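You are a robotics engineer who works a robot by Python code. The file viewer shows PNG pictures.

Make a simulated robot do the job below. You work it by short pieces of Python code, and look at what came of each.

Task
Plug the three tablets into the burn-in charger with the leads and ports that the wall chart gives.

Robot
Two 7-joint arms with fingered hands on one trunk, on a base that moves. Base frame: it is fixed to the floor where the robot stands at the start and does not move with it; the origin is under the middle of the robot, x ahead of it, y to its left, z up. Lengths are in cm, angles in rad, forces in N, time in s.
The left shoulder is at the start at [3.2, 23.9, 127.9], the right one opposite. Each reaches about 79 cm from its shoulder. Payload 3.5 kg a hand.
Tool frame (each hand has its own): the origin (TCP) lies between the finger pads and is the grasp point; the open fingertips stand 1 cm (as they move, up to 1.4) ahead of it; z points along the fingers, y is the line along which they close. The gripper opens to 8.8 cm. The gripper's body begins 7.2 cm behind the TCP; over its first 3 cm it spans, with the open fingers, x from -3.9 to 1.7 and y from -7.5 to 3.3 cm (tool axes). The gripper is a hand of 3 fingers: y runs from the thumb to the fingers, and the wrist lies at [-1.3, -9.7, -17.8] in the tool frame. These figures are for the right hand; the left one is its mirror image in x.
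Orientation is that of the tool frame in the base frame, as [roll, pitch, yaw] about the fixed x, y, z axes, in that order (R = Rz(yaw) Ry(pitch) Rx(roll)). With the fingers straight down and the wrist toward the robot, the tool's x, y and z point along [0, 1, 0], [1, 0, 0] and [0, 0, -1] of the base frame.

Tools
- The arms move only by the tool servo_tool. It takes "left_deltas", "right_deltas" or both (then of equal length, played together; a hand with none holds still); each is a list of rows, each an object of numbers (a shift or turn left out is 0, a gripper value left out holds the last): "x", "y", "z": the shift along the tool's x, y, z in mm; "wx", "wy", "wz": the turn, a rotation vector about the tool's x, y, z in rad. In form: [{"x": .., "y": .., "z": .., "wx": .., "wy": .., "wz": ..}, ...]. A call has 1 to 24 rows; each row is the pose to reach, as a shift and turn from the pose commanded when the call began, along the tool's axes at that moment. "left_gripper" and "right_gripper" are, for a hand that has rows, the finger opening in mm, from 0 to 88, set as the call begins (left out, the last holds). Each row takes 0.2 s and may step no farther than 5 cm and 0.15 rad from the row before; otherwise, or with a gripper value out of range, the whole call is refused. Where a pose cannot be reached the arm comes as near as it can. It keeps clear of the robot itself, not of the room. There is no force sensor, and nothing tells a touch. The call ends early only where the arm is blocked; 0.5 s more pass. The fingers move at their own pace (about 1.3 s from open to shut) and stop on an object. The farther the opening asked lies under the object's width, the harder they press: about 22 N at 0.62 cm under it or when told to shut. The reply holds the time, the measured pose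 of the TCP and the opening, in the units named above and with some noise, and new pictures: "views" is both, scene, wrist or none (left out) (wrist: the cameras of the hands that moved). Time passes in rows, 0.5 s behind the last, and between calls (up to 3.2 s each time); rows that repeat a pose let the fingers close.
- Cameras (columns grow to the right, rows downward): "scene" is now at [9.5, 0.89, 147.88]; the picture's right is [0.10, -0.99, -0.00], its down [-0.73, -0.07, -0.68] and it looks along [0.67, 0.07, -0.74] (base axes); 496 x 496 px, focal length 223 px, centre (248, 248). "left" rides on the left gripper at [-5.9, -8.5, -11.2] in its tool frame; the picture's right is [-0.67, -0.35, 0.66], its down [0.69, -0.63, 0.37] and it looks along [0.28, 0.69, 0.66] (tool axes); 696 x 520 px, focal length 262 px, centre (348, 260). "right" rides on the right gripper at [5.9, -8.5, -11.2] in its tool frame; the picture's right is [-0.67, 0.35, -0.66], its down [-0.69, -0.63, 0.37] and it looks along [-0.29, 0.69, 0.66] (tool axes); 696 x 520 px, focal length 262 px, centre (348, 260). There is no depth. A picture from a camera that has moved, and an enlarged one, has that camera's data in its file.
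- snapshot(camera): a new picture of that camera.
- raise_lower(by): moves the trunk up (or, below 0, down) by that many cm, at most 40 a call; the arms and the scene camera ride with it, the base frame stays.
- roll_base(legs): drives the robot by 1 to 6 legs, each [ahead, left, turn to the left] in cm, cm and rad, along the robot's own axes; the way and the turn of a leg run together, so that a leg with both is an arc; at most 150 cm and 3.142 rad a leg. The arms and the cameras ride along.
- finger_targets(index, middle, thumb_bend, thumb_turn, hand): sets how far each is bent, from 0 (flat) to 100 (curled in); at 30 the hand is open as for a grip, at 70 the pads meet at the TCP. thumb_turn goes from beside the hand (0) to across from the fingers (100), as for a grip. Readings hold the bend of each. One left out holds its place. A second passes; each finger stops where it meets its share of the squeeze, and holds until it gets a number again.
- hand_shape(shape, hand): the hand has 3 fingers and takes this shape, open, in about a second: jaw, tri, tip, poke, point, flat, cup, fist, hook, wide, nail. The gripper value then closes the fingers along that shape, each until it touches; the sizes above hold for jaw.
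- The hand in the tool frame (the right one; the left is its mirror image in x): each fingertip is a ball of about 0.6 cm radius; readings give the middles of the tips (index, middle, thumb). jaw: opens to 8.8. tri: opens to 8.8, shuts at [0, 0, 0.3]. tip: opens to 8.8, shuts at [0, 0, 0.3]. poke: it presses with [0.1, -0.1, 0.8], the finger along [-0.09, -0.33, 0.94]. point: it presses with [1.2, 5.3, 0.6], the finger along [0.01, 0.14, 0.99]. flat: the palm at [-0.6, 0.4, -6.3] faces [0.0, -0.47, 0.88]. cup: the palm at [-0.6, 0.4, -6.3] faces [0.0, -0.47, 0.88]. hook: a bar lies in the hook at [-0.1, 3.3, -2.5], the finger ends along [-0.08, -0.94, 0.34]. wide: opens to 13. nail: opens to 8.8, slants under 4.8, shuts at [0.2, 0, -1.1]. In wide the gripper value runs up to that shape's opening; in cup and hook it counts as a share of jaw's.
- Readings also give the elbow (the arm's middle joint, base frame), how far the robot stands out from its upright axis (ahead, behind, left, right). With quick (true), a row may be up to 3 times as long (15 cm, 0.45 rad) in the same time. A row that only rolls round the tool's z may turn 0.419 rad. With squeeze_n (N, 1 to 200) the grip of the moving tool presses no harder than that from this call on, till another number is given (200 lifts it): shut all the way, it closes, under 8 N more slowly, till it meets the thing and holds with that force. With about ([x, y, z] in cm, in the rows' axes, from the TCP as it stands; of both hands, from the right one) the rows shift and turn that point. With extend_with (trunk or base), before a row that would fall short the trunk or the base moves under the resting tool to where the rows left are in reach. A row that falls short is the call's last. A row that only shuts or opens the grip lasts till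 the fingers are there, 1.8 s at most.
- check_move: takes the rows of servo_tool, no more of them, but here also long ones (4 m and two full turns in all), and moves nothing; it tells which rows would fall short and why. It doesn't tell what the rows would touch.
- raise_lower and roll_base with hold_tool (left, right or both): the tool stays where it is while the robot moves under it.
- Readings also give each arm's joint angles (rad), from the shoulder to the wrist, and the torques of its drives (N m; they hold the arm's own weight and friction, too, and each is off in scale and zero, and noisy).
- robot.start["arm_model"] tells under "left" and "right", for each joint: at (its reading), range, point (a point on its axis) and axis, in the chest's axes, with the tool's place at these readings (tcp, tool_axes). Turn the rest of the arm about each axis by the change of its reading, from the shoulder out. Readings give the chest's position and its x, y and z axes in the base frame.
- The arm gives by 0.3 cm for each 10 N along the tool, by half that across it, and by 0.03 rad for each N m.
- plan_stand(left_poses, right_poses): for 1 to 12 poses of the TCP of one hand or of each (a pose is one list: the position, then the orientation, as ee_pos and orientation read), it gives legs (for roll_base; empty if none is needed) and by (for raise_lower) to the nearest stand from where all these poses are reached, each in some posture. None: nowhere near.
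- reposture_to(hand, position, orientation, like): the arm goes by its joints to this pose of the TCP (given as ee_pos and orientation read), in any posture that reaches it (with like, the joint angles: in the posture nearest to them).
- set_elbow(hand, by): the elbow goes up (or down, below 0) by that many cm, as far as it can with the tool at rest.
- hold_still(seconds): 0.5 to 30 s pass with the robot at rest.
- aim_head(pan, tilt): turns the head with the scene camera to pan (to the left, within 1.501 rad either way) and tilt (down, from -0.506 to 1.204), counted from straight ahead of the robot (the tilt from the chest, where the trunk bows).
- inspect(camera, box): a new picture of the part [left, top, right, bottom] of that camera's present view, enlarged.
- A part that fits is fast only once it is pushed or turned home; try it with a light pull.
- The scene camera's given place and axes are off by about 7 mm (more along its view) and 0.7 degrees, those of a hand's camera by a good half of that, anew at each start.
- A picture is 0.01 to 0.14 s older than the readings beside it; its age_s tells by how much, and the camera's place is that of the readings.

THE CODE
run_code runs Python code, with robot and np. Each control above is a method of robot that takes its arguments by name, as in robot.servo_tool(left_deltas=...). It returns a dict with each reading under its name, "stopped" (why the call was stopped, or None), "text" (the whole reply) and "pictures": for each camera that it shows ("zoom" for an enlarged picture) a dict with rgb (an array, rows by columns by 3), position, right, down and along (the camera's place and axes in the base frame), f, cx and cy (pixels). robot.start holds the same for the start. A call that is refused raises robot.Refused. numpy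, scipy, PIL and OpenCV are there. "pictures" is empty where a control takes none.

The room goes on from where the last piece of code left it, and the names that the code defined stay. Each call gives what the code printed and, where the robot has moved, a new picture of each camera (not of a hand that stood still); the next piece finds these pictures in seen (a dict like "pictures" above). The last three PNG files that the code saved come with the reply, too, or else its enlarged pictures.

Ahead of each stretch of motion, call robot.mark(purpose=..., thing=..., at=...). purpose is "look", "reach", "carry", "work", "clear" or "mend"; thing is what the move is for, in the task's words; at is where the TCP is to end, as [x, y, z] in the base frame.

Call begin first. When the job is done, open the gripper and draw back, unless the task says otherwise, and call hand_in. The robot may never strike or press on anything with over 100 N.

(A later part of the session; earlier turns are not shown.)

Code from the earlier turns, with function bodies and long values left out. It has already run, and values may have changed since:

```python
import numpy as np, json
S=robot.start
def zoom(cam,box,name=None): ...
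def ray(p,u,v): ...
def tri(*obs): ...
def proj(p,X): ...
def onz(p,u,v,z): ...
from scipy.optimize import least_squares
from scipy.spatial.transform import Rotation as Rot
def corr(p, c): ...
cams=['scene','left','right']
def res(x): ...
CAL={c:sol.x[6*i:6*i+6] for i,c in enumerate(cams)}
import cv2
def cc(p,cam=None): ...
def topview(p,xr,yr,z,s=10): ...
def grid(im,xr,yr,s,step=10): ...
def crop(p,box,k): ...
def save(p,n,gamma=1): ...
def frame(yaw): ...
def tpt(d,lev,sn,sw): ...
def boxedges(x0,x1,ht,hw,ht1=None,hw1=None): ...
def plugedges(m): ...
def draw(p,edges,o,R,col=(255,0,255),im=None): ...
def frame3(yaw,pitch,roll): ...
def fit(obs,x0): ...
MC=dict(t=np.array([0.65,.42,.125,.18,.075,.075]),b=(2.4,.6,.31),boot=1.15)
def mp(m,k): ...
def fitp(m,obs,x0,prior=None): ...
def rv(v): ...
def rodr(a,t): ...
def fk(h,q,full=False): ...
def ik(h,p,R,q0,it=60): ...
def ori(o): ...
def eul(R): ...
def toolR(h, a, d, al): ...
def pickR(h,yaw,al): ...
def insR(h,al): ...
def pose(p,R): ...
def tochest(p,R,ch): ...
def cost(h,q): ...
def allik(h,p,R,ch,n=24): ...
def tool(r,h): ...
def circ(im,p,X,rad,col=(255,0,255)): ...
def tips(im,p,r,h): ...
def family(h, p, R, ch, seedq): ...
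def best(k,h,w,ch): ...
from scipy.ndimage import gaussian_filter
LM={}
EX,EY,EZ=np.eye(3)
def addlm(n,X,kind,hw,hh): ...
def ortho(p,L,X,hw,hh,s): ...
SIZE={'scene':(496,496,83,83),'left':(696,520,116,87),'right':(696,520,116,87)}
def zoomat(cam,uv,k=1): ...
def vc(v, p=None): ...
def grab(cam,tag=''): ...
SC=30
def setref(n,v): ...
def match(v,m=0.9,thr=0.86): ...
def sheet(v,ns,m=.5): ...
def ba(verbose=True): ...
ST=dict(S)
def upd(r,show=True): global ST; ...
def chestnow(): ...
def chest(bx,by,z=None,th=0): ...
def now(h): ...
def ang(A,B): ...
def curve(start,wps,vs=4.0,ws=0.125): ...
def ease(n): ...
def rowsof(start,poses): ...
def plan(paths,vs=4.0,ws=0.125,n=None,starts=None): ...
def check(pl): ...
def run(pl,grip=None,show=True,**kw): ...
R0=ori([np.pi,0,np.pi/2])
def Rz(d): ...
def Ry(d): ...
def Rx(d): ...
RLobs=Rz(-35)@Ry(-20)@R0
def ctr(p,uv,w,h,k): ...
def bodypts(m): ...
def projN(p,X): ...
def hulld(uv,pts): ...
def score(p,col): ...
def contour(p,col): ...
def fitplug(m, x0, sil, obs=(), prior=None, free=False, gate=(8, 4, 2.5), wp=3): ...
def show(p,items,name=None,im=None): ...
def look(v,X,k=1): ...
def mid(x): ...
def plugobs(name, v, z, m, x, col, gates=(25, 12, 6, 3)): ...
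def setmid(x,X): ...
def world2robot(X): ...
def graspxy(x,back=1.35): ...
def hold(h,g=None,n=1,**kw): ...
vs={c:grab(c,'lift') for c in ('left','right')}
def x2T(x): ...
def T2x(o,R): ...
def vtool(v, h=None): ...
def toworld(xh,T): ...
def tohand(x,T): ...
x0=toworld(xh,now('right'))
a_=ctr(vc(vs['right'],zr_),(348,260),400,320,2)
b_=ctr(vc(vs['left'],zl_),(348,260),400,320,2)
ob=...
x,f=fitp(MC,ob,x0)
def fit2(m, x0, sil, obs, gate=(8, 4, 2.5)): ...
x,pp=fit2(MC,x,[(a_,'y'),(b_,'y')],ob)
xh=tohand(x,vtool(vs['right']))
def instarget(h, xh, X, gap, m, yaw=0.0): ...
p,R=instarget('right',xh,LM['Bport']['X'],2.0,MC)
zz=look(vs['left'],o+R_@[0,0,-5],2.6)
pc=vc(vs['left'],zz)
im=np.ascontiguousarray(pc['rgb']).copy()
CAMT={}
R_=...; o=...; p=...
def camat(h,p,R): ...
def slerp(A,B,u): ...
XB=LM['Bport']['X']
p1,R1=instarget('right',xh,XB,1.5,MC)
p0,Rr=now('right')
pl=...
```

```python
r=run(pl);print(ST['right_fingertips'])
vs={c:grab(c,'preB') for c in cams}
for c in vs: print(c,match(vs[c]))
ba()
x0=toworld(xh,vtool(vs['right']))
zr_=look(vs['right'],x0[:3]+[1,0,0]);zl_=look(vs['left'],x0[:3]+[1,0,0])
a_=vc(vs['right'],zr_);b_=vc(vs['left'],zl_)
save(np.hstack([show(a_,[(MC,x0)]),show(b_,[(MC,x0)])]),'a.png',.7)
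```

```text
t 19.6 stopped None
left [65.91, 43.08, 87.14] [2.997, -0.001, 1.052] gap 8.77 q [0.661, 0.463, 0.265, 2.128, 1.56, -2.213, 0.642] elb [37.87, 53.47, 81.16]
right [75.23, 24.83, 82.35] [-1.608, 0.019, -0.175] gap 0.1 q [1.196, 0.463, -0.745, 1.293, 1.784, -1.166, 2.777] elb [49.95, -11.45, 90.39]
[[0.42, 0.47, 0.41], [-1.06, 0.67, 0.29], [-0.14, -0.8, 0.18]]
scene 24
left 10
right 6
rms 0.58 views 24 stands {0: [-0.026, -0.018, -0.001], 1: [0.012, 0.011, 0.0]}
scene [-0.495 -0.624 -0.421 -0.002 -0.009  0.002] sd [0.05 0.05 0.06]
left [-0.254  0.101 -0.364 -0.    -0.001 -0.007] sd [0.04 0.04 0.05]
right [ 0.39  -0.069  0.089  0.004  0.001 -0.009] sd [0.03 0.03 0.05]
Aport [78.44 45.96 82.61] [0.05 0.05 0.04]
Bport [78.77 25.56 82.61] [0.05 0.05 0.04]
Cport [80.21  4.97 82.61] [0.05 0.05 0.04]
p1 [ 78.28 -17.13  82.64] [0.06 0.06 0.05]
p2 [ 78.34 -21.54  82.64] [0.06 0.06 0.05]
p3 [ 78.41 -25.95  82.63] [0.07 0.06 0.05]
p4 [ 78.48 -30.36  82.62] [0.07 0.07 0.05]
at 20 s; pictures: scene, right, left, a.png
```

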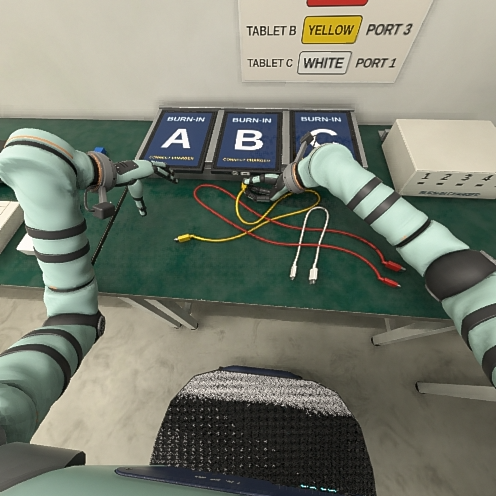

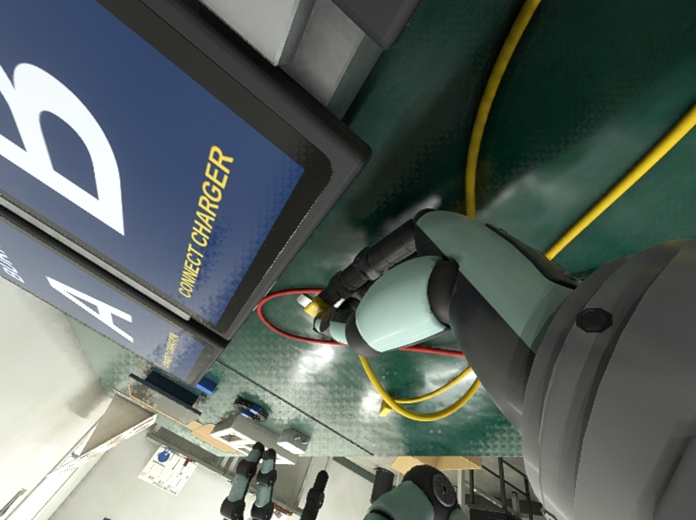

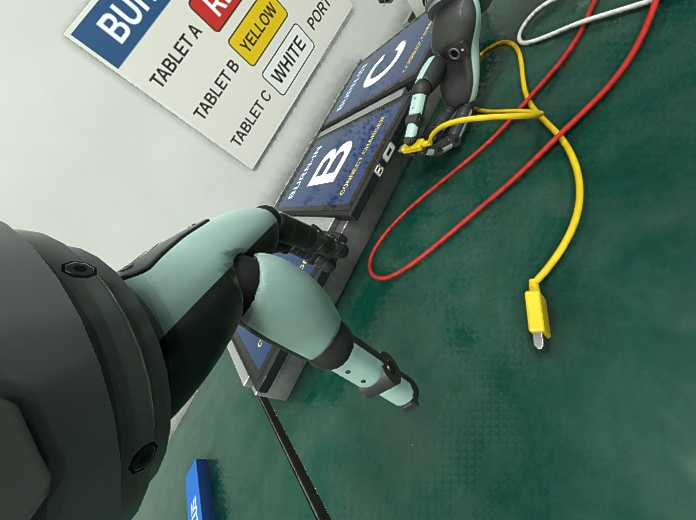

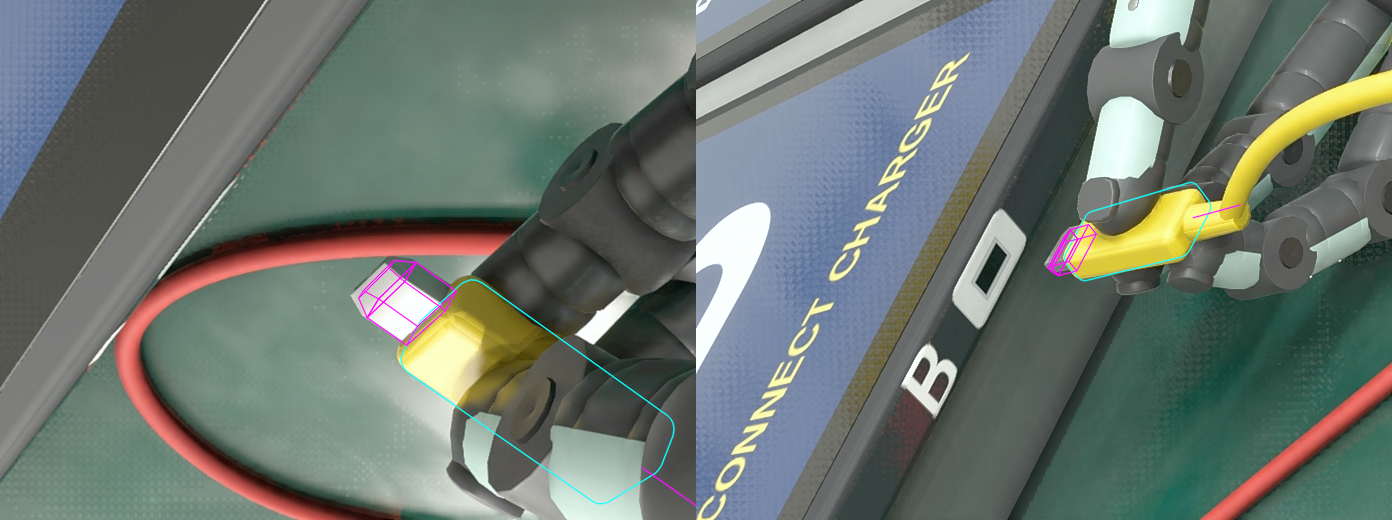

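```python
a_=ctr(vc(vs['right'],zr_),proj(vc(vs['right'],zr_),x0[:3]),280,220,3);b_=ctr(vc(vs['left'],zl_),(400,250),330,220,3)
save(a_,'a.png');save(b_,'b.png',.8)
zs_=look(vs['scene'],x0[:3]);c_=ctr(vc(vs['scene'],zs_),(248,248),200,160,4);save(c_,'c.png',.8)
```

```text
at 20 s; pictures: a.png, b.png, c.png
```

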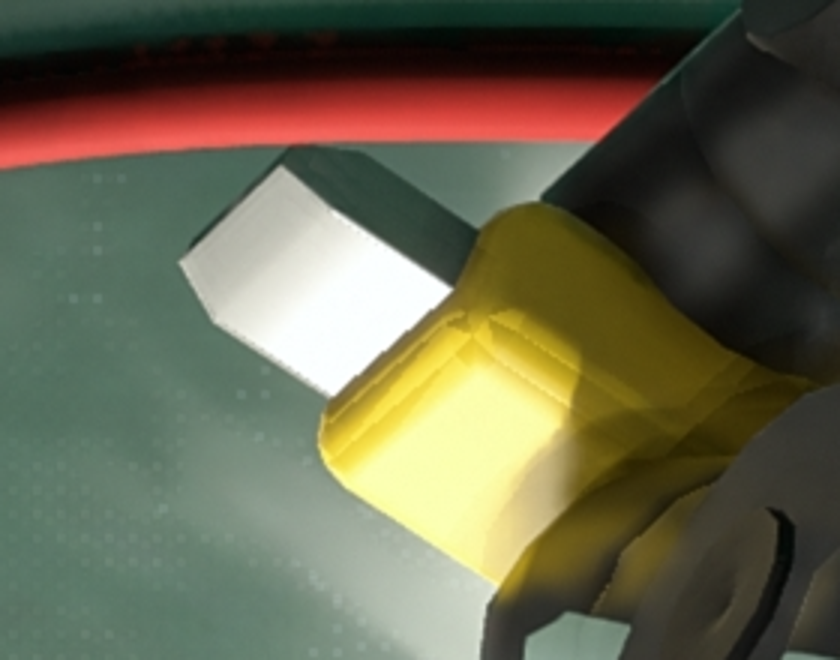

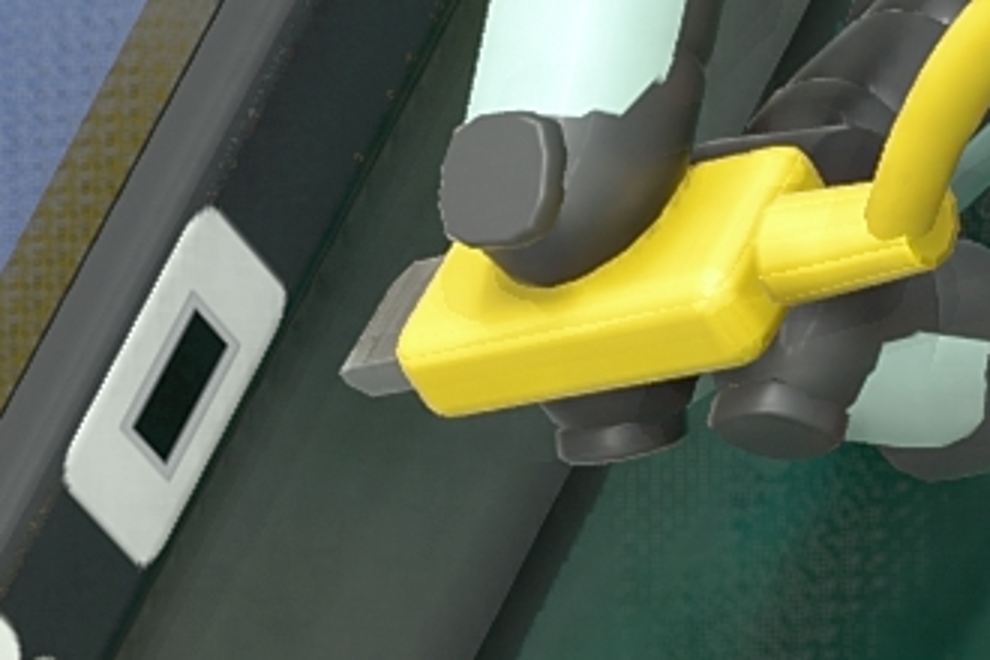

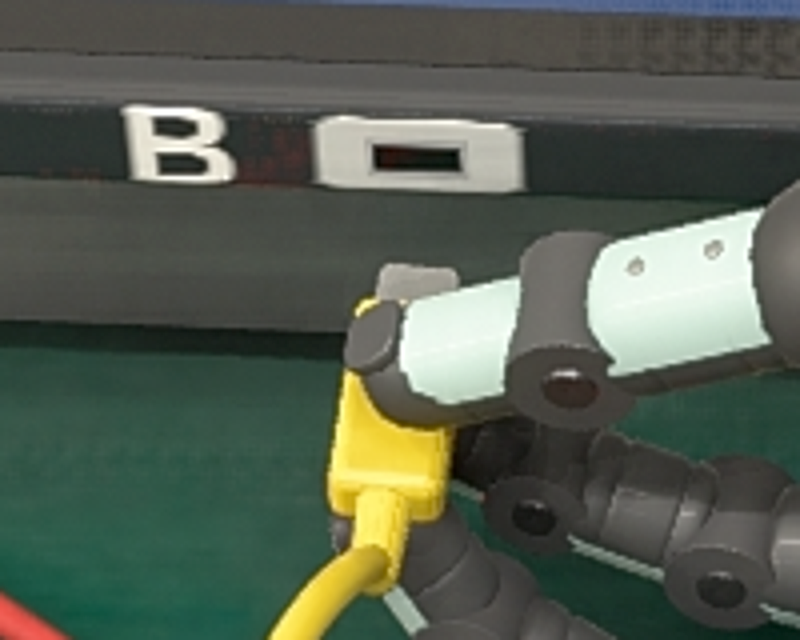

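```python
ob=[(a_,(2,1,1),283,165),(a_,(2,1,-1),180,263),(a_,(1,1,-1),216,323),(a_,(1,1,1),335,208),(a_,(2,-1,1),292,147),(a_,(1,-1,1),362,153),
(b_,(2,1,-1),341,373),(b_,(1,-1,-1),375,396),(b_,(2,1,1),414,262),(c_,(2,1,-1),384,265),(c_,(2,1,1),452,268)]
x,pp=fit2(MC,x0,[(a_,'y'),(b_,'y'),(c_,'y')],ob);print(x,'\n',frame3(*x[3:]))
tip=x[:3]+frame3(*x[3:])[:,0]*MC['t'][0];print('tip',tip)
def onx(p,u,v,x):
    o,d=ray(p,u,v);return o+d*(x-o[0])/d[0]
XB=LM['Bport']['X'];print(XB,tri((pp[1],181,386),(pp[2],417,160)),onx(pp[1],181,386,XB[0]),onx(pp[2],417,160,XB[0]))
print([onx(pp[1],*uv,XB[0]) for uv in ((197,307),(230,345),(165,465),(133,427))],[onx(pp[1],*uv,XB[0]) for uv in ((194,290),(241,346),(168,483),(121,427))])
xh=tohand(x,vtool(vs['right']));print('in hand',xh[:3],'\n',frame3(*xh[3:]))
print({n:LM[n]['X'].round(2).tolist() for n in LM if n[0] in 'B'})
save(np.hstack([show(pp[0],[(MC,x)]),show(pp[1],[(MC,x)])]),'a.png',.8)
```

```text
n [70, 148, 70] rms [0.82, 0.68, 0.96] pts [[0, 3], [3, 0], [0, -1], [-1, 3], [1, 1], [0, 1], [1, 0], [0, 1], [-7, 7], [1, 1], [-1, 1]] shift [ 0.009  0.023 -0.037 -0.001  0.002 -0.015]
[76.571 25.45  82.463 -0.014 -0.044  1.574] 
 [[ 0.999 -0.044 -0.014]
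 [-0.014 -0.002 -1.   ]
 [ 0.044  0.999 -0.003]]
tip [77.22  25.441 82.491]
[78.768 25.555 82.614] (array([78.768, 25.613, 82.616]), [0.0, 0.0]) [78.768 25.611 82.613] [78.768 25.613 82.618]
[array([78.768, 25.13 , 82.789]), array([78.768, 25.132, 82.432]), array([78.768, 26.093, 82.437]), array([78.768, 26.08 , 82.785])] [array([78.768, 25.063, 82.87 ]), array([78.768, 25.074, 82.355]), array([78.768, 26.167, 82.352]), array([78.768, 26.145, 82.864])]
in hand [ 1.226 -0.152  0.84 ] 
 [[ 0.985 -0.062  0.16 ]
 [-0.068 -0.997  0.036]
 [ 0.157 -0.046 -0.987]]
{'Bport': [78.77, 25.56, 82.61], 'Blet': [78.75, 27.88, 82.67], 'Bbl': [80.15, 33.2, 83.4], 'Bbr': [80.36, 18.08, 83.35], 'Bt1': [83.19, 28.99, 83.39], 'Bt2': [83.24, 22.32, 83.4], 'Bu1': [100.46, 28.48, 83.4], 'Bu2': [100.52, 23.02, 83.39]}
at 20 s; pictures: a.png
```

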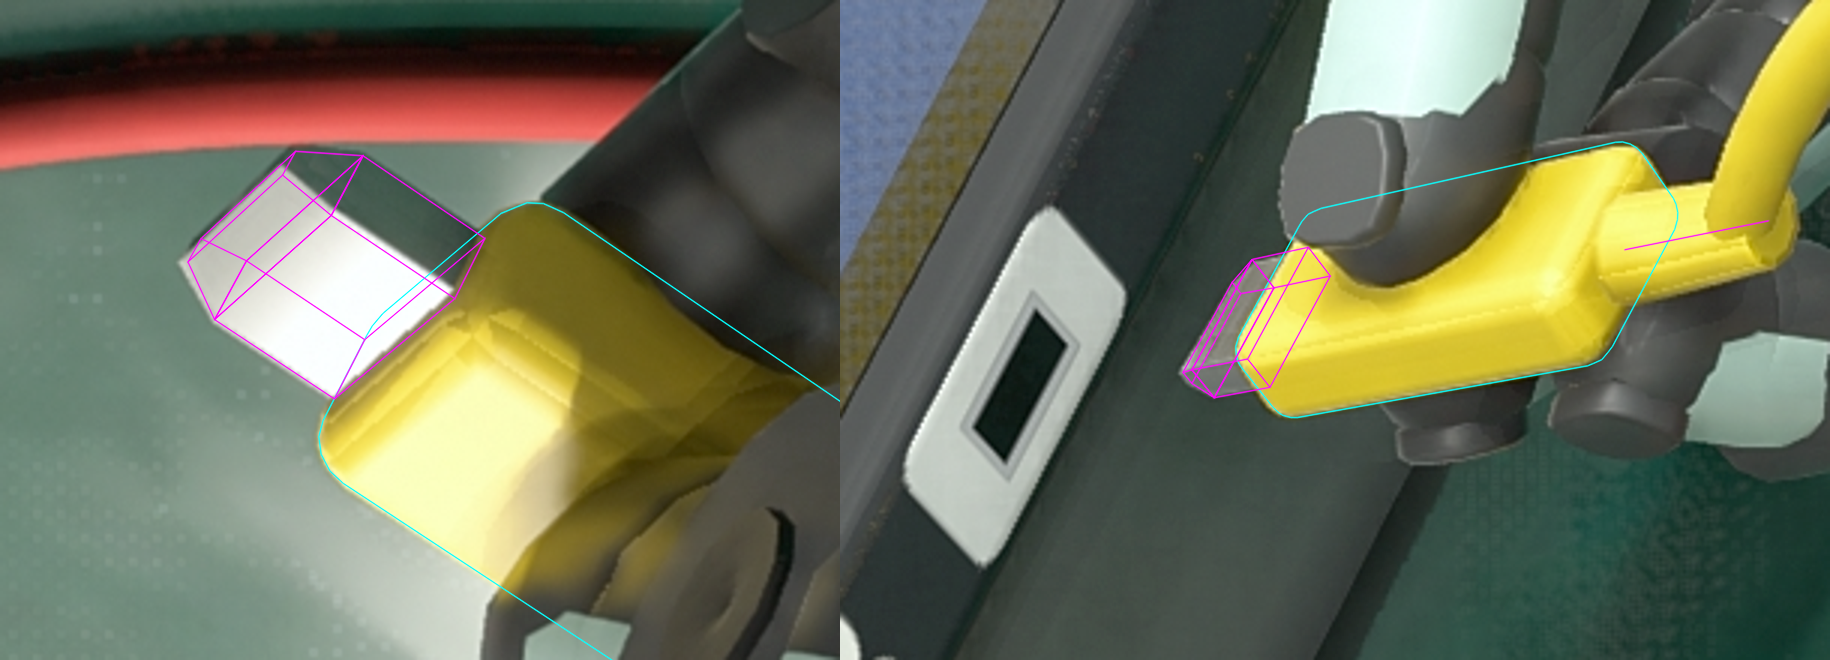

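```python
def plugmove(x,m,X,gap,yaw):
    # world turn and shift that take the plug from x to its place before socket X
    o,Rp_=x2T(x);a=np.array([np.cos(yaw),np.sin(yaw),0]);n=EZ*np.sign(Rp_[2,1]);Rt=np.c_[a,n,np.cross(a,n)]
    return np.array(X)-a*(gap+m['t'][0]),Rt
def goplug(h,x,T,target,vs=0.6,ws=0.03,rot=True,**kw):
    o,Rp_=x2T(x);ot,Rt=target;dR=Rt@Rp_.T if rot else np.eye(3)
    if not rot: ot=ot+ (Rt-Rp_)[:,0]*0.5
    p=ot+dR@(T[0]-o);print('tcp shift',p-T[0],'turn',Rot.from_matrix(dR).as_rotvec())
    return run(plan({h:[(p,dR@T[1])]},vs=vs,ws=ws,starts={h:T}),**kw)
XS=np.array([78.77,25.612,82.615])
robot.mark(purpose='work',thing='yellow lead, small plug into tablet B',at=[77.4,24.9,82.5])
r=goplug('right',x,vtool(vs['right']),plugmove(x,MC,XS,0.2,0.007))
def views(tag,cs=cams,fit=False):
    vs={c:grab(c,tag) for c in cs}
    print('matches',{c:match(vs[c]) for c in vs})
    for v in vs.values():
        if v['cam']!='scene': v['tool']=tool(ST,v['cam'])
        solo(v)
    return vs
def solo(v):
    # only this view's own pose error, landmarks and calibration fixed
    if not v['obs']: return
    B=np.array([v['p']['right'],v['p']['down'],v['p']['along']]).T;o=np.array(v['p']['position'])
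    X=np.array([LM[n]['X'] for n in v['obs']]);ob=np.array(list(v['obs'].values()))
    def f(d):
        k=CAL[v['cam']]+d;D=(X-o-B@k[:3])@(B@rv(k[3:]));dist=np.linalg.norm(D,axis=1)
        sg=np.hypot(0.0004,0.012/dist)[:,None]*(dist/D[:,2])[:,None]
        return np.r_[((D[:,:2]/D[:,2:]-ob)/sg).ravel(),d/np.array([.05]*3+[.0012]*3)]
    v['d']=least_squares(f,np.zeros(6),loss='soft_l1',f_scale=2,x_scale=[.05]*3+[.001]*3).x
def crops(vs,X,order,k=3):
    out=[]
    for c in order:
        p=vc(vs[c],look(vs[c],X));w,h=(200,160) if c=='scene' else (300,220)
        out.append(ctr(p,proj(p,X),w,h,4 if c=='scene' else k))
    return out
vs=views('atB');x0=toworld(xh,vtool(vs['right']));tip=x0[:3]+frame3(*x0[3:])[:,0]*MC['t'][0];print(tip,x0[3:])
a_,b_,c_=crops(vs,x0[:3]+[.3,0,0],('right','left','scene'))
for p,n in zip((a_,b_,c_),'abc'): save(p,n+'.png',.8)
```

```text
tcp shift [1.359 0.127 0.213] turn [-0.003  0.044  0.021]
t 20.6 stopped None
left [65.98, 43.06, 87.11] [2.999, -0.003, 1.05] gap 8.77 q [0.661, 0.461, 0.267, 2.128, 1.559, -2.211, 0.639] elb [37.68, 53.25, 80.62]
right [76.68, 24.9, 82.58] [-1.619, 0.061, -0.156] gap 0.09 q [1.246, 0.429, -0.731, 1.164, 1.88, -1.234, 2.719] elb [50.51, -9.97, 91.48]
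matches {'scene': 22, 'left': 8, 'right': 6}
[78.603 25.501 82.554] [ 0.005 -0.     1.569]
at 21 s; pictures: scene, right, a.png, b.png, c.png
```

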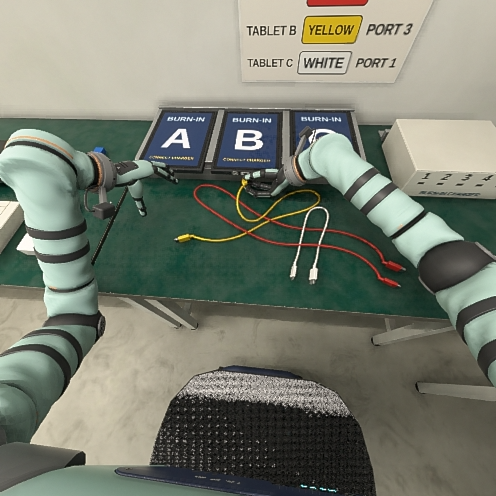

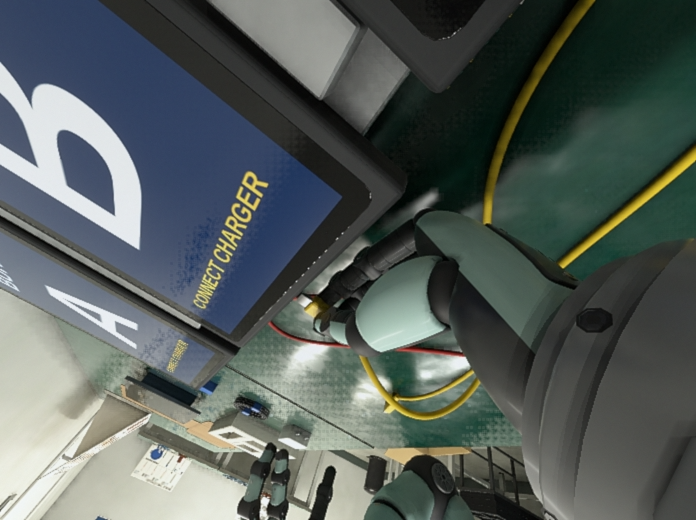

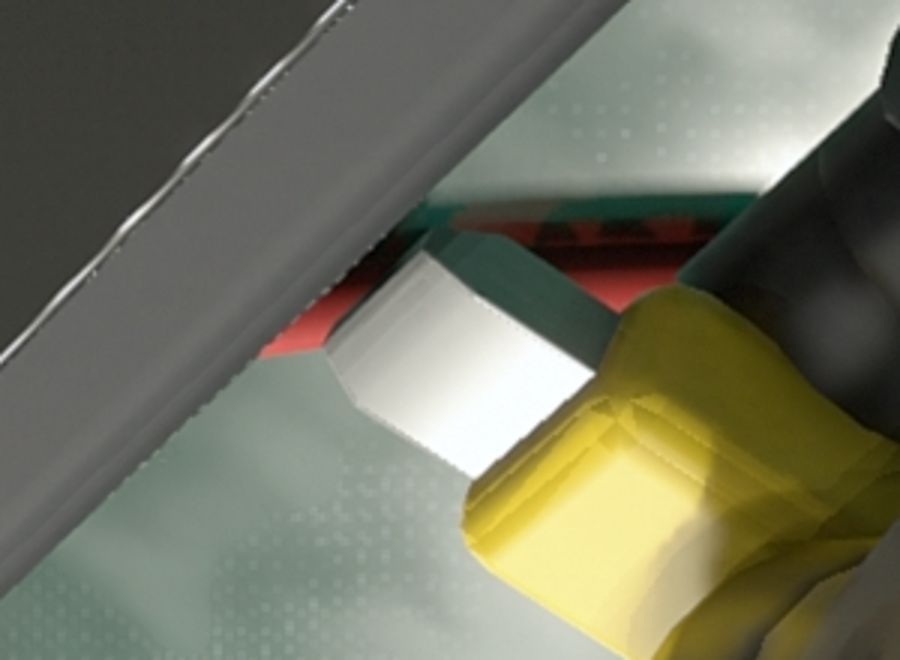

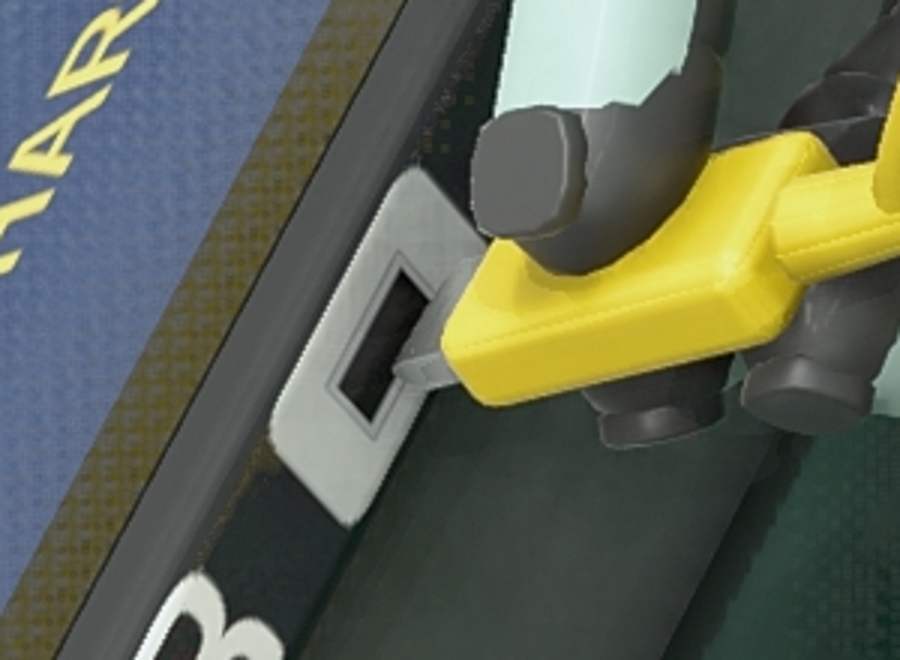

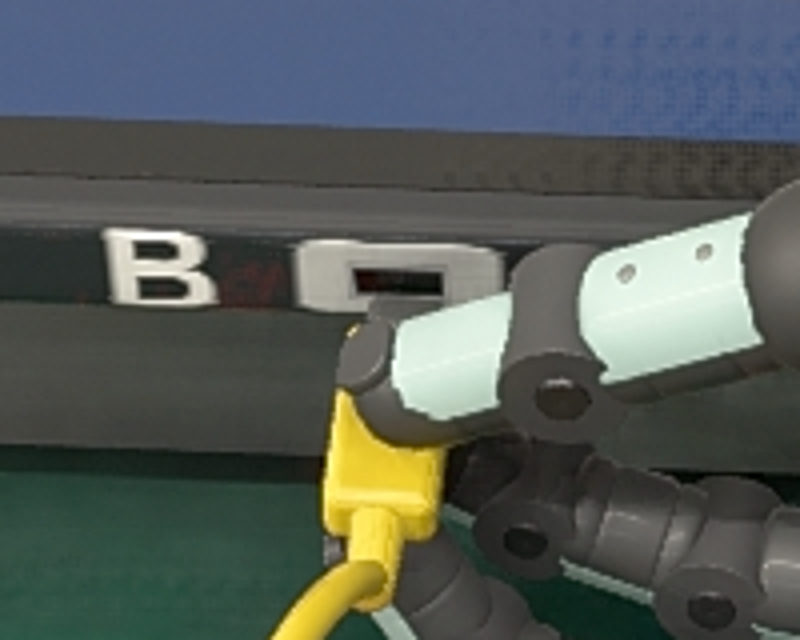

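```python
ob=[(a_,(2,1,1),423,250),(a_,(2,1,-1),326,349),(a_,(1,1,-1),356,405),(a_,(1,1,1),476,293),(a_,(1,-1,1),503,236),(b_,(2,1,-1),394,366),(b_,(1,-1,-1),428,390)]
x,pp=fit2(MC,x0,[(a_,'y'),(b_,'y'),(c_,'y')],ob);print(x)
tip=x[:3]+frame3(*x[3:])[:,0]*MC['t'][0];print('tip',tip)
print(onx(pp[1],386.5,345.5,78.77),onx(pp[2],398.5,283,78.77),tri((pp[1],386.5,345.5),(pp[2],398.5,283)))
print('in hand',tohand(x,vtool(vs['right'])),xh)
```

```text
n [77, 139, 64] rms [0.54, 0.76, 0.96] pts [[1, 5], [1, 0], [0, 0], [-1, 4], [1, 3], [1, 1], [-1, 1]] shift [-0.002  0.041 -0.018  0.004  0.017 -0.001]
[77.852 25.508 82.577  0.003 -0.007  1.561]
tip [78.502 25.51  82.581]
[78.77  25.598 82.614] [78.77  25.62  82.635] (array([78.756, 25.616, 82.634]), [0.01, 0.01])
in hand [ 1.124 -0.169  0.834 -0.076 -0.155 -3.101] [ 1.226 -0.152  0.84  -0.069 -0.158 -3.095]
at 21 s; pictures: none, as the robot has not moved
```

```python
def shift(h,ds,**kw):
    # rows of world shifts from the pose commanded now
    R=now(h)[1];rows=[dict(zip('xyz',map(float,R.T@np.array(d,float)*10))) for d in ds]
    return upd(robot.servo_tool(**{h+'_deltas':rows},**kw))
p0=now('right')[0];dy,dz=0.11,0.04
r=shift('right',[[.08,dy,dz],[.2,dy,dz],[.4,dy,dz],[.6,dy,dz],[.8,dy+.005,dz],[.95,dy+.005,dz]])
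print(now('right')[0]-p0,ST['right_joint torques'],ST['right_fingertips'])
vs=views('inB');x0=toworld(xh,vtool(vs['right']));print(x0)
a_,b_,c_=crops(vs,XS-[.3,0,0],('right','left','scene'))
for p,n in zip((a_,b_,c_),'abc'): save(p,n+'.png',.8)
```

```text
t 22.2 stopped None
left [65.97, 43.06, 87.12] [2.999, -0.003, 1.05] gap 8.77 q [0.661, 0.461, 0.267, 2.126, 1.559, -2.211, 0.637] elb [37.68, 53.25, 80.62]
right [77.74, 25.05, 82.46] [-1.619, 0.062, -0.154] gap 0.16 q [1.272, 0.403, -0.721, 1.089, 1.901, -1.248, 2.679] elb [50.96, -9.25, 92.06]
[ 1.06  0.15 -0.12] [18.35, 4.49, 3.85, 1.81, 0.0, 1.12, 0.08] [[0.5, 0.49, 0.44], [-0.92, 0.64, 0.32], [-0.19, -0.66, 0.21]]
matches {'scene': 23, 'left': 8, 'right': 6}
[78.408 25.798 82.616 -0.01   0.013  1.566]
at 22 s; pictures: scene, right, a.png, b.png, c.png
```

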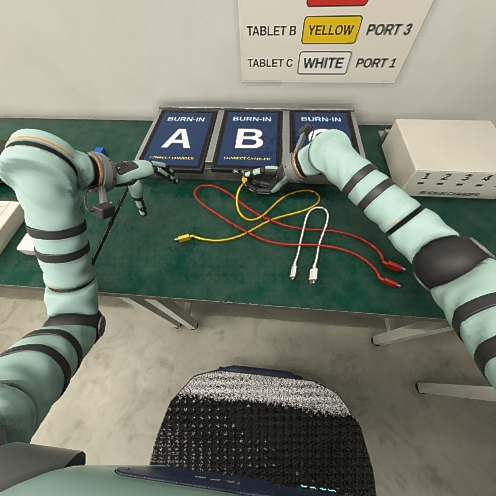

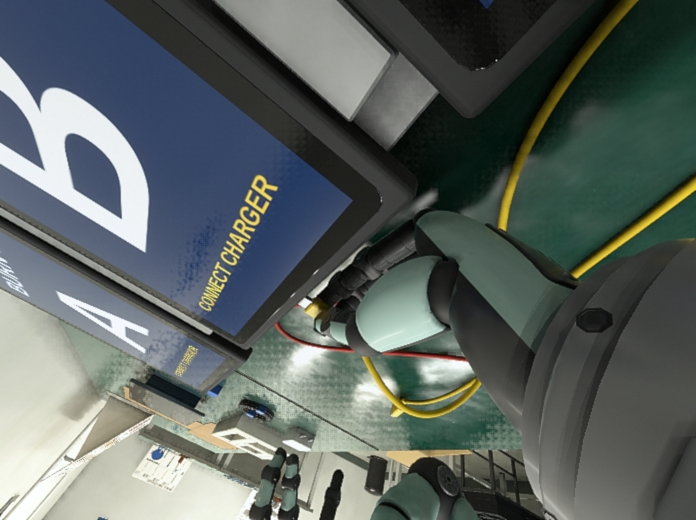

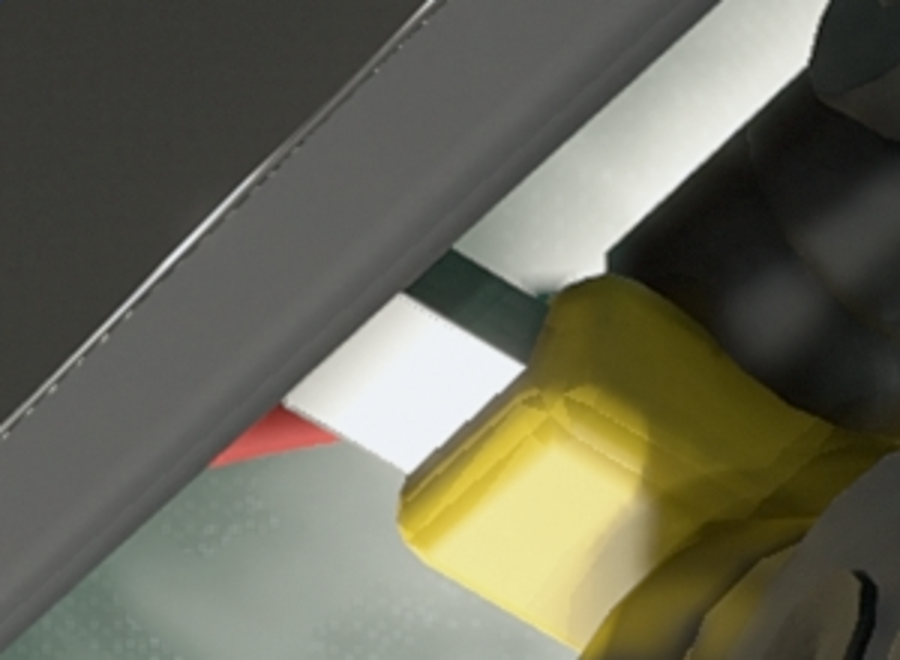

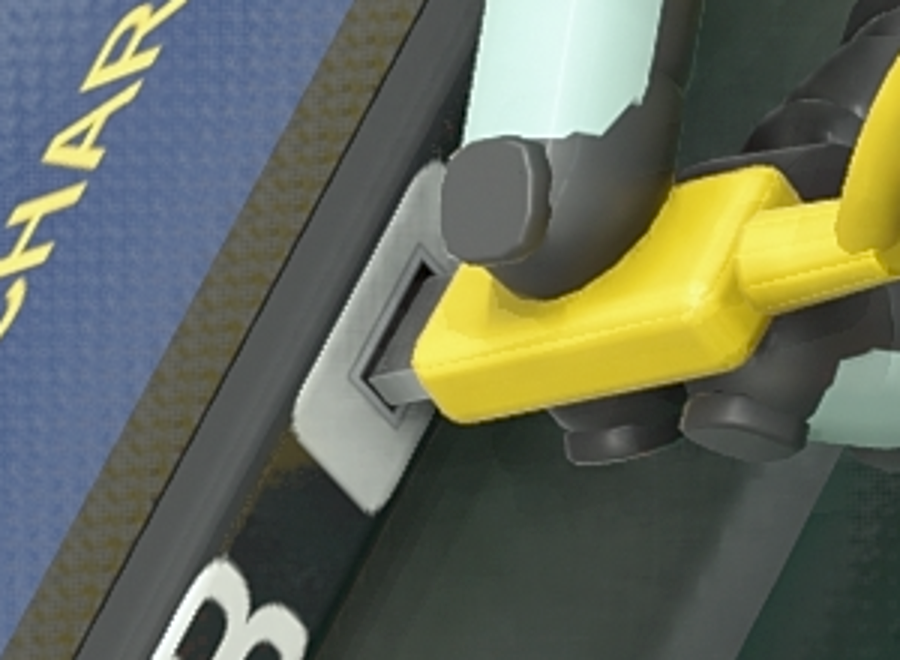

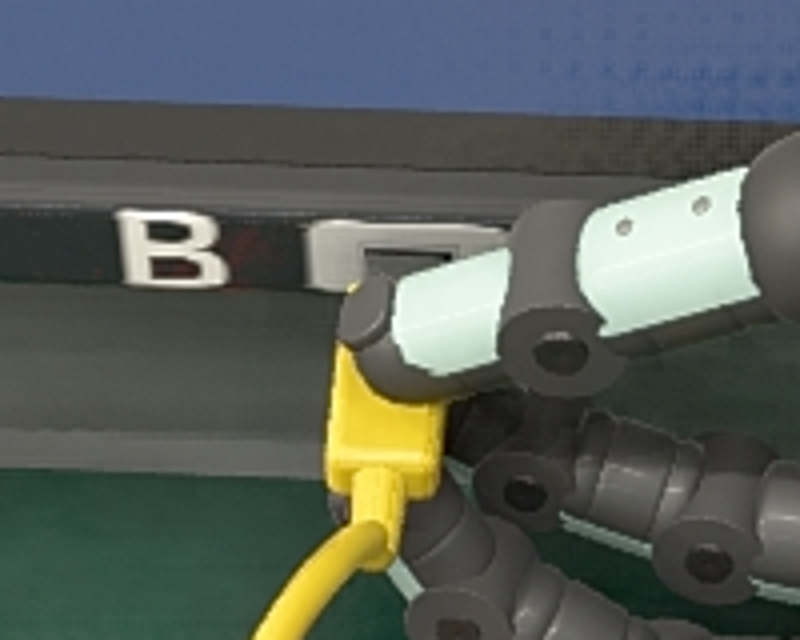

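```python
def moved(v,pre):
    sel={n:o for n,o in v['obs'].items() if n.startswith(pre) and LM[n]['ref'] is not None}
    for n in sel: del v['obs'][n]
    solo(v);p=vc(v);out={}
    for n,o in sel.items():
        u,w=o*p['f']+[p['cx'],p['cy']];L=LM[n]
        out[n]=onz(p,u,w,L['X'][2])-L['X']
    return out
for c in ('scene','left'):
    print(c,{n:d[:2].round(2).tolist() for n,d in moved(vs[c],'B').items()})
vs['right']['obs']={}
print({n:LM[n]['X'].round(2).tolist() for n in LM if n[1:] in ('u1','u2','port')})
zz=look(vs['scene'],[105.5,15,83.5]);save(zz,'a.png',.8)
```

```text
scene {'Blet': [0.66, -0.05], 'Bbl': [0.65, -0.04], 'Bbr': [-0.33, -0.58], 'Bt1': [0.66, -0.04], 'Bt2': [0.67, -0.03], 'Bu1': [0.65, -0.0], 'Bu2': [0.66, 0.0]}
left {'Blet': [0.62, -0.06], 'Bt1': [0.64, -0.06], 'Bt2': [0.64, -0.05], 'Bu1': [0.71, -0.02], 'Bu2': [0.72, -0.03]}
{'Cport': [80.21, 4.97, 82.61], 'Cu1': [101.89, 7.89, 83.4], 'Cu2': [101.95, 2.44, 83.4], 'Bport': [78.77, 25.56, 82.61], 'Bu1': [100.46, 28.48, 83.4], 'Bu2': [100.52, 23.02, 83.39], 'Aport': [78.44, 45.96, 82.61], 'Au1': [100.17, 48.86, 83.38], 'Au2': [100.2, 43.39, 83.39]}
at 22 s; pictures: a.png
```

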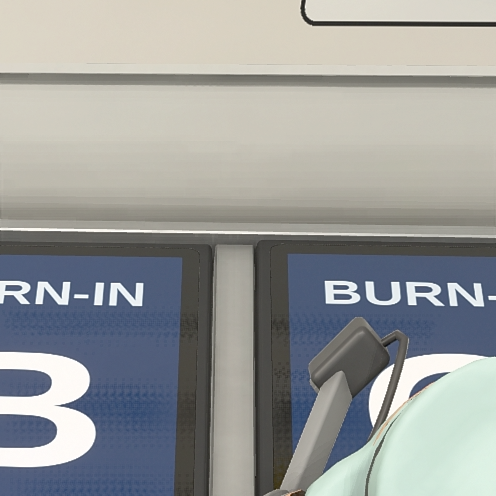

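```python
LB0={n:LM[n]['X'].copy() for n in LM if n[0]=='B'}
def retire(t):
    # freeze a tablet's landmarks: old observations stay, new views do not use them for the camera pose
    for n in list(LM):
        if n[0]==t and LM[n]['ref'] is not None: MOV[n]=dict(LM[n],X=LM[n]['X'].copy(),X0=LM[n]['X'].copy());LM[n]['n0']=LM[n]['n'];LM[n]['off']=True
MOV={}
retire('B')
_grab=grab
def grab(cam,tag=''):
    off={n:LM.pop(n) for n in list(LM) if LM[n].get('off')}
    try: v=_grab(cam,tag)
    finally: LM.update(off)
    return v
def track(v,t,keys=('t1','t2','u1','u2','bl','let')):
    # how far tablet t has slid, from view v
    out=[]
    for k in keys:
        L=MOV[t+k];pc=vc(v);uv=proj(pc,L['X'])
        if not(20<uv[0]<SIZE[v['cam']][0]-20 and 20<uv[1]<SIZE[v['cam']][1]-20) or L['n'][2]<.5: continue
        pc=vc(v,look(v,L['X']));M=1.5;im=ortho(pc,L,L['X'],L['hw']+M,L['hh']+M,SC)
        c=cv2.matchTemplate(gaussian_filter(im,1.2),gaussian_filter(L['ref'],1.2),cv2.TM_CCOEFF_NORMED);i,j=np.unravel_index(c.argmax(),c.shape)
        if c[i,j]>.88: out.append(L['X']+(j-(c.shape[1]-1)/2)/SC*L['e1']+(i-(c.shape[0]-1)/2)/SC*L['e2']-L['X0'])
    if not out: return None
    d=np.median(out,axis=0)
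    for n in MOV:
        if n[0]==t: MOV[n]['X']=MOV[n]['X0']+d
    return d,len(out)
for n in MOV: MOV[n]['X']+=[.66,-.03,0]
p0=now('right')[0]
r=shift('right',[[k*.2,0,0.0] for k in range(1,7)])
print(now('right')[0]-p0,ST['right_joint torques'],ST['right_fingertips'])
vs=views('inB2',('left','scene'));print(track(vs['scene'],'B'))
b_,c_=crops(vs,XS+[1.,0,0],('left','scene'))
save(b_,'b.png',.8);save(zoomat('right',(315,300)),'a.png',.8);save(c_,'c.png',.8)
```

```text
t 23.7 stopped None
left [65.93, 43.02, 86.96] [2.997, -0.001, 1.05] gap 8.77 q [0.661, 0.459, 0.265, 2.124, 1.557, -2.211, 0.637] elb [37.68, 53.25, 80.62]
right [78.51, 25.04, 82.56] [-1.62, 0.059, -0.15] gap 0.12 q [1.299, 0.379, -0.71, 1.009, 1.922, -1.264, 2.632] elb [51.03, -8.14, 92.36]
[ 0.77 -0.01  0.1 ] [20.43, 6.49, 5.14, 0.88, -0.37, 2.29, 0.29] [[0.5, 0.49, 0.44], [-0.83, 0.78, 0.25], [-0.19, -0.66, 0.21]]
matches {'left': 3, 'scene': 17}
(array([1.227, 0.003, 0.   ]), 5)
at 24 s; pictures: scene, right, b.png, a.png, c.png
```

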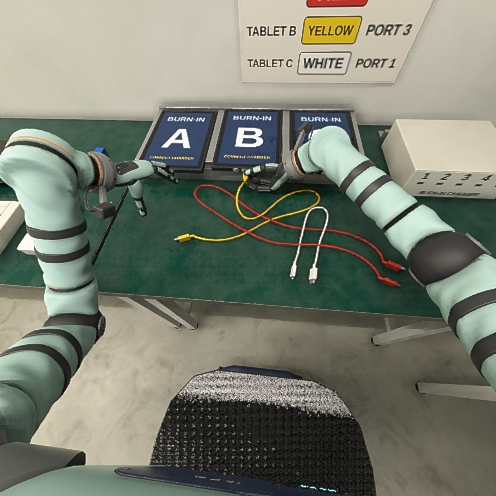

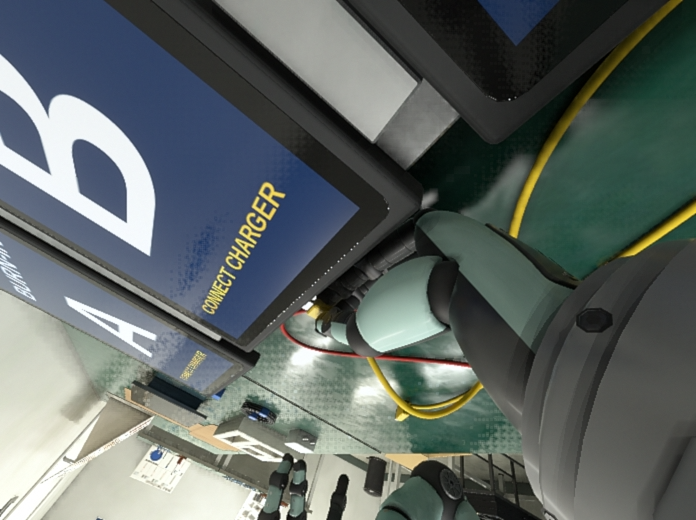

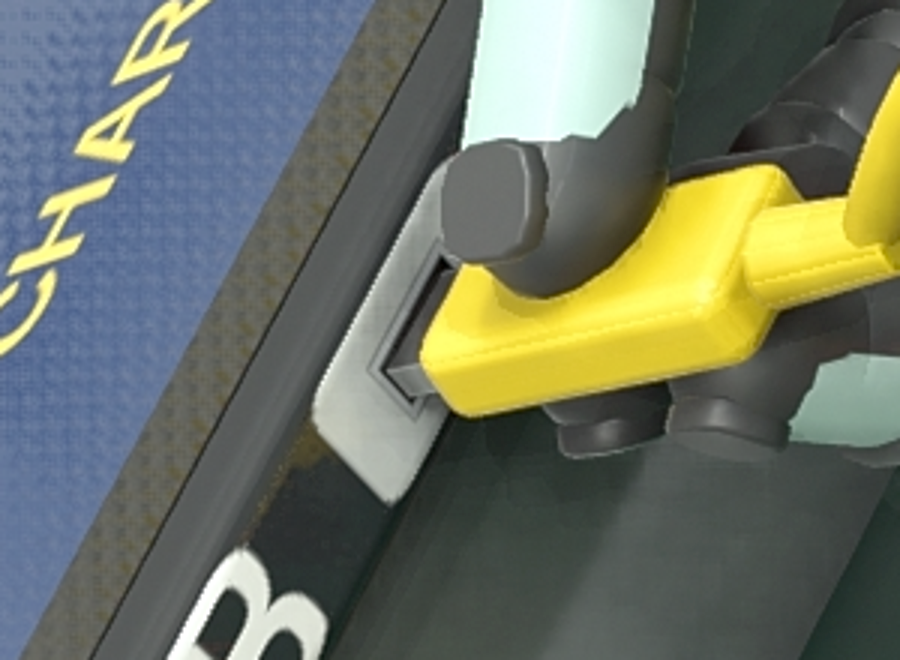

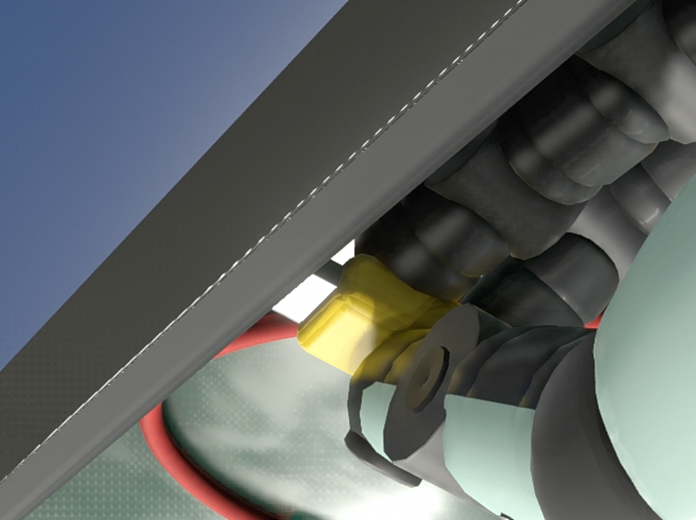

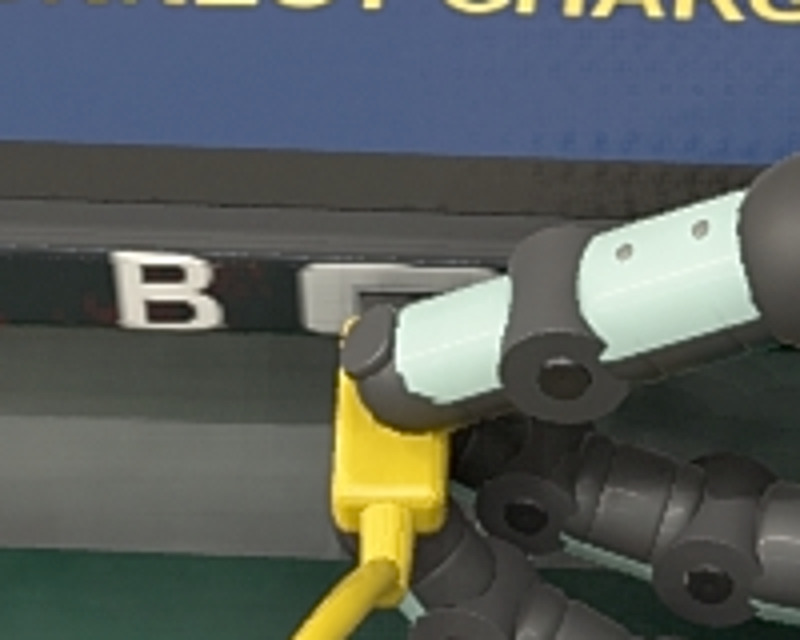

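```python
def jac(h):
    ch=chestnow();pp_,RR,pts,axs=fk(h,np.array(ST[h+'_joint angles']),True)
    return (np.cross(axs,pp_-pts)@ch[1].T)/100
J=jac('right');print(J)
dt=np.array([20.43,6.49,5.14,0.88,-0.37,2.29,0.29])-[18.35,4.49,3.85,1.81,0.0,1.12,0.08]
print(np.linalg.lstsq(J,dt,rcond=None)[0])
vr=views('inB2',('right',))['right']
x0=toworld(xh,vtool(vr));print(x0)
a_=crops({'right':vr},x0[:3],('right',))[0]
x,pp=fit2(MC,x0,[(b_,'y'),(c_,'y'),(a_,'y')],[],gate=(20,10,5,2.5));print(x)
save(np.hstack([show(pp[0],[(MC,x)]),show(pp[2],[(MC,x)])]),'a.png',.7)
```

```text
[[ 0.138  0.178  0.558]
 [ 0.318 -0.557  0.001]
 [ 0.181 -0.059  0.352]
 [-0.207  0.243  0.253]
 [-0.082  0.085  0.111]
 [ 0.116  0.055  0.123]
 [ 0.028 -0.012 -0.011]]
[7.358 0.893 1.243]
matches {'right': 2}
[79.81  25.689 82.597  0.012 -0.002  1.568]
n [124, 64, 95] rms [1.15, 1.0, 1.25] pts [] shift [ 0.094  0.041  0.103  0.026 -0.007  0.033]
[79.579 25.622 82.651  0.032 -0.07   1.43 ]
at 24 s; pictures: a.png
```

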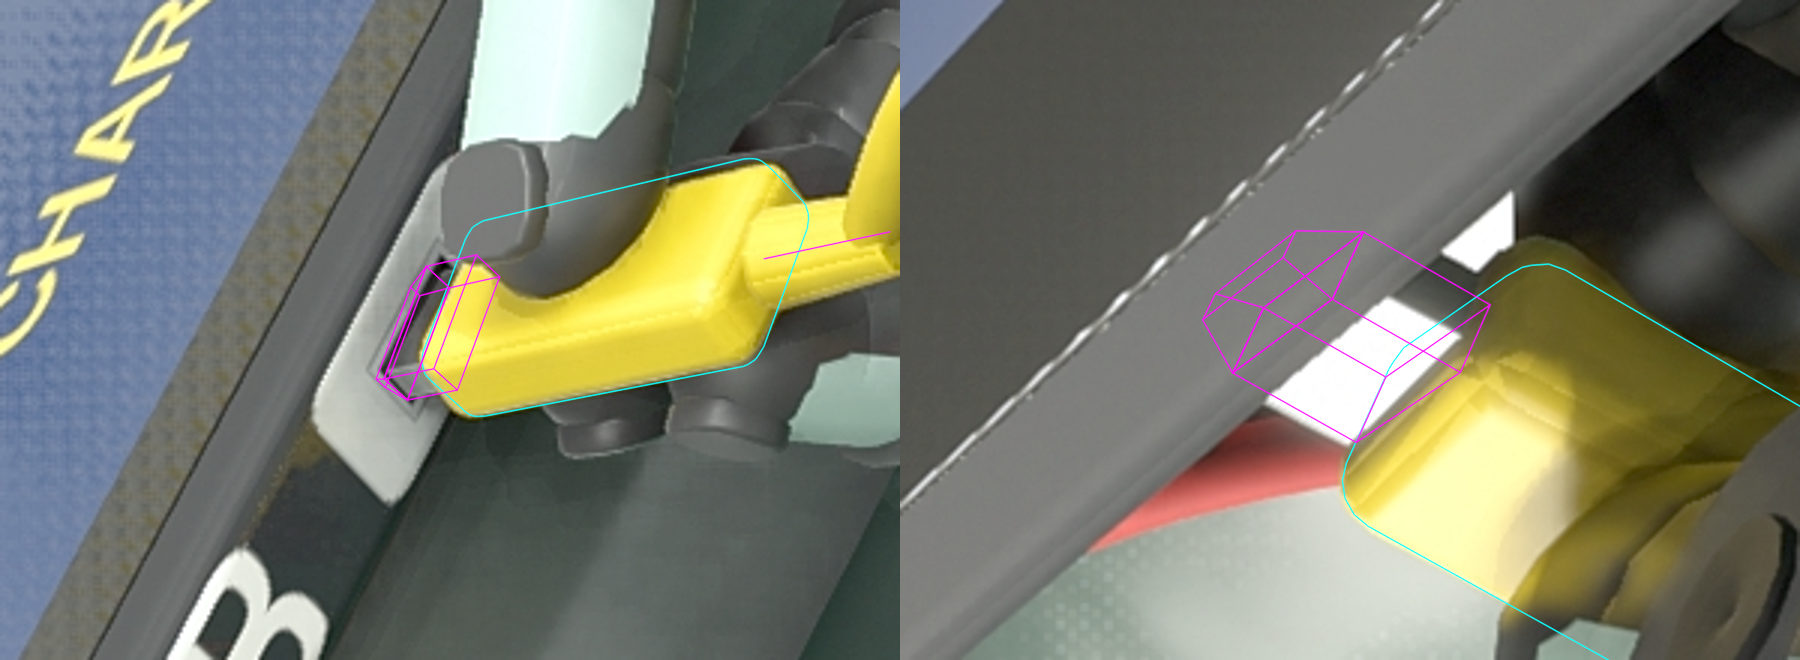

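```python
p0=now('right')[0]
r=shift('right',[[k*.12,0,0.0] for k in range(1,4)])
print(now('right')[0]-p0,ST['right_joint torques'],ST['right_fingertips'])
print(np.linalg.lstsq(jac('right'),np.array(ST['right_joint torques'])-[18.35,4.49,3.85,1.81,0.0,1.12,0.08],rcond=None)[0])
vs=views('inB3',('left','scene'));print(track(vs['scene'],'B'))
b_,c_=crops(vs,XS+[1.,0,0],('left','scene'))
save(b_,'b.png',.8);save(zoomat('right',(315,300)),'a.png',.6);save(c_,'c.png',.8)
```

```text
t 24.5 stopped None
left [65.95, 43.01, 86.96] [2.997, -0.001, 1.05] gap 8.77 q [0.661, 0.459, 0.265, 2.122, 1.557, -2.21, 0.635] elb [37.68, 53.25, 80.62]
right [78.87, 24.95, 82.55] [-1.62, 0.062, -0.151] gap 0.13 q [1.309, 0.367, -0.705, 0.977, 1.93, -1.269, 2.616] elb [51.27, -7.75, 92.61]
[ 0.36 -0.09 -0.01] [20.25, 6.6, 4.68, 0.75, -0.53, 2.42, 0.31] [[0.5, 0.49, 0.44], [-0.81, 0.72, 0.22], [-0.19, -0.66, 0.21]]
[8.158 1.35  0.399]
matches {'left': 4, 'scene': 17}
(array([1.227, 0.003, 0.   ]), 5)
at 25 s; pictures: scene, right, b.png, a.png, c.png
```

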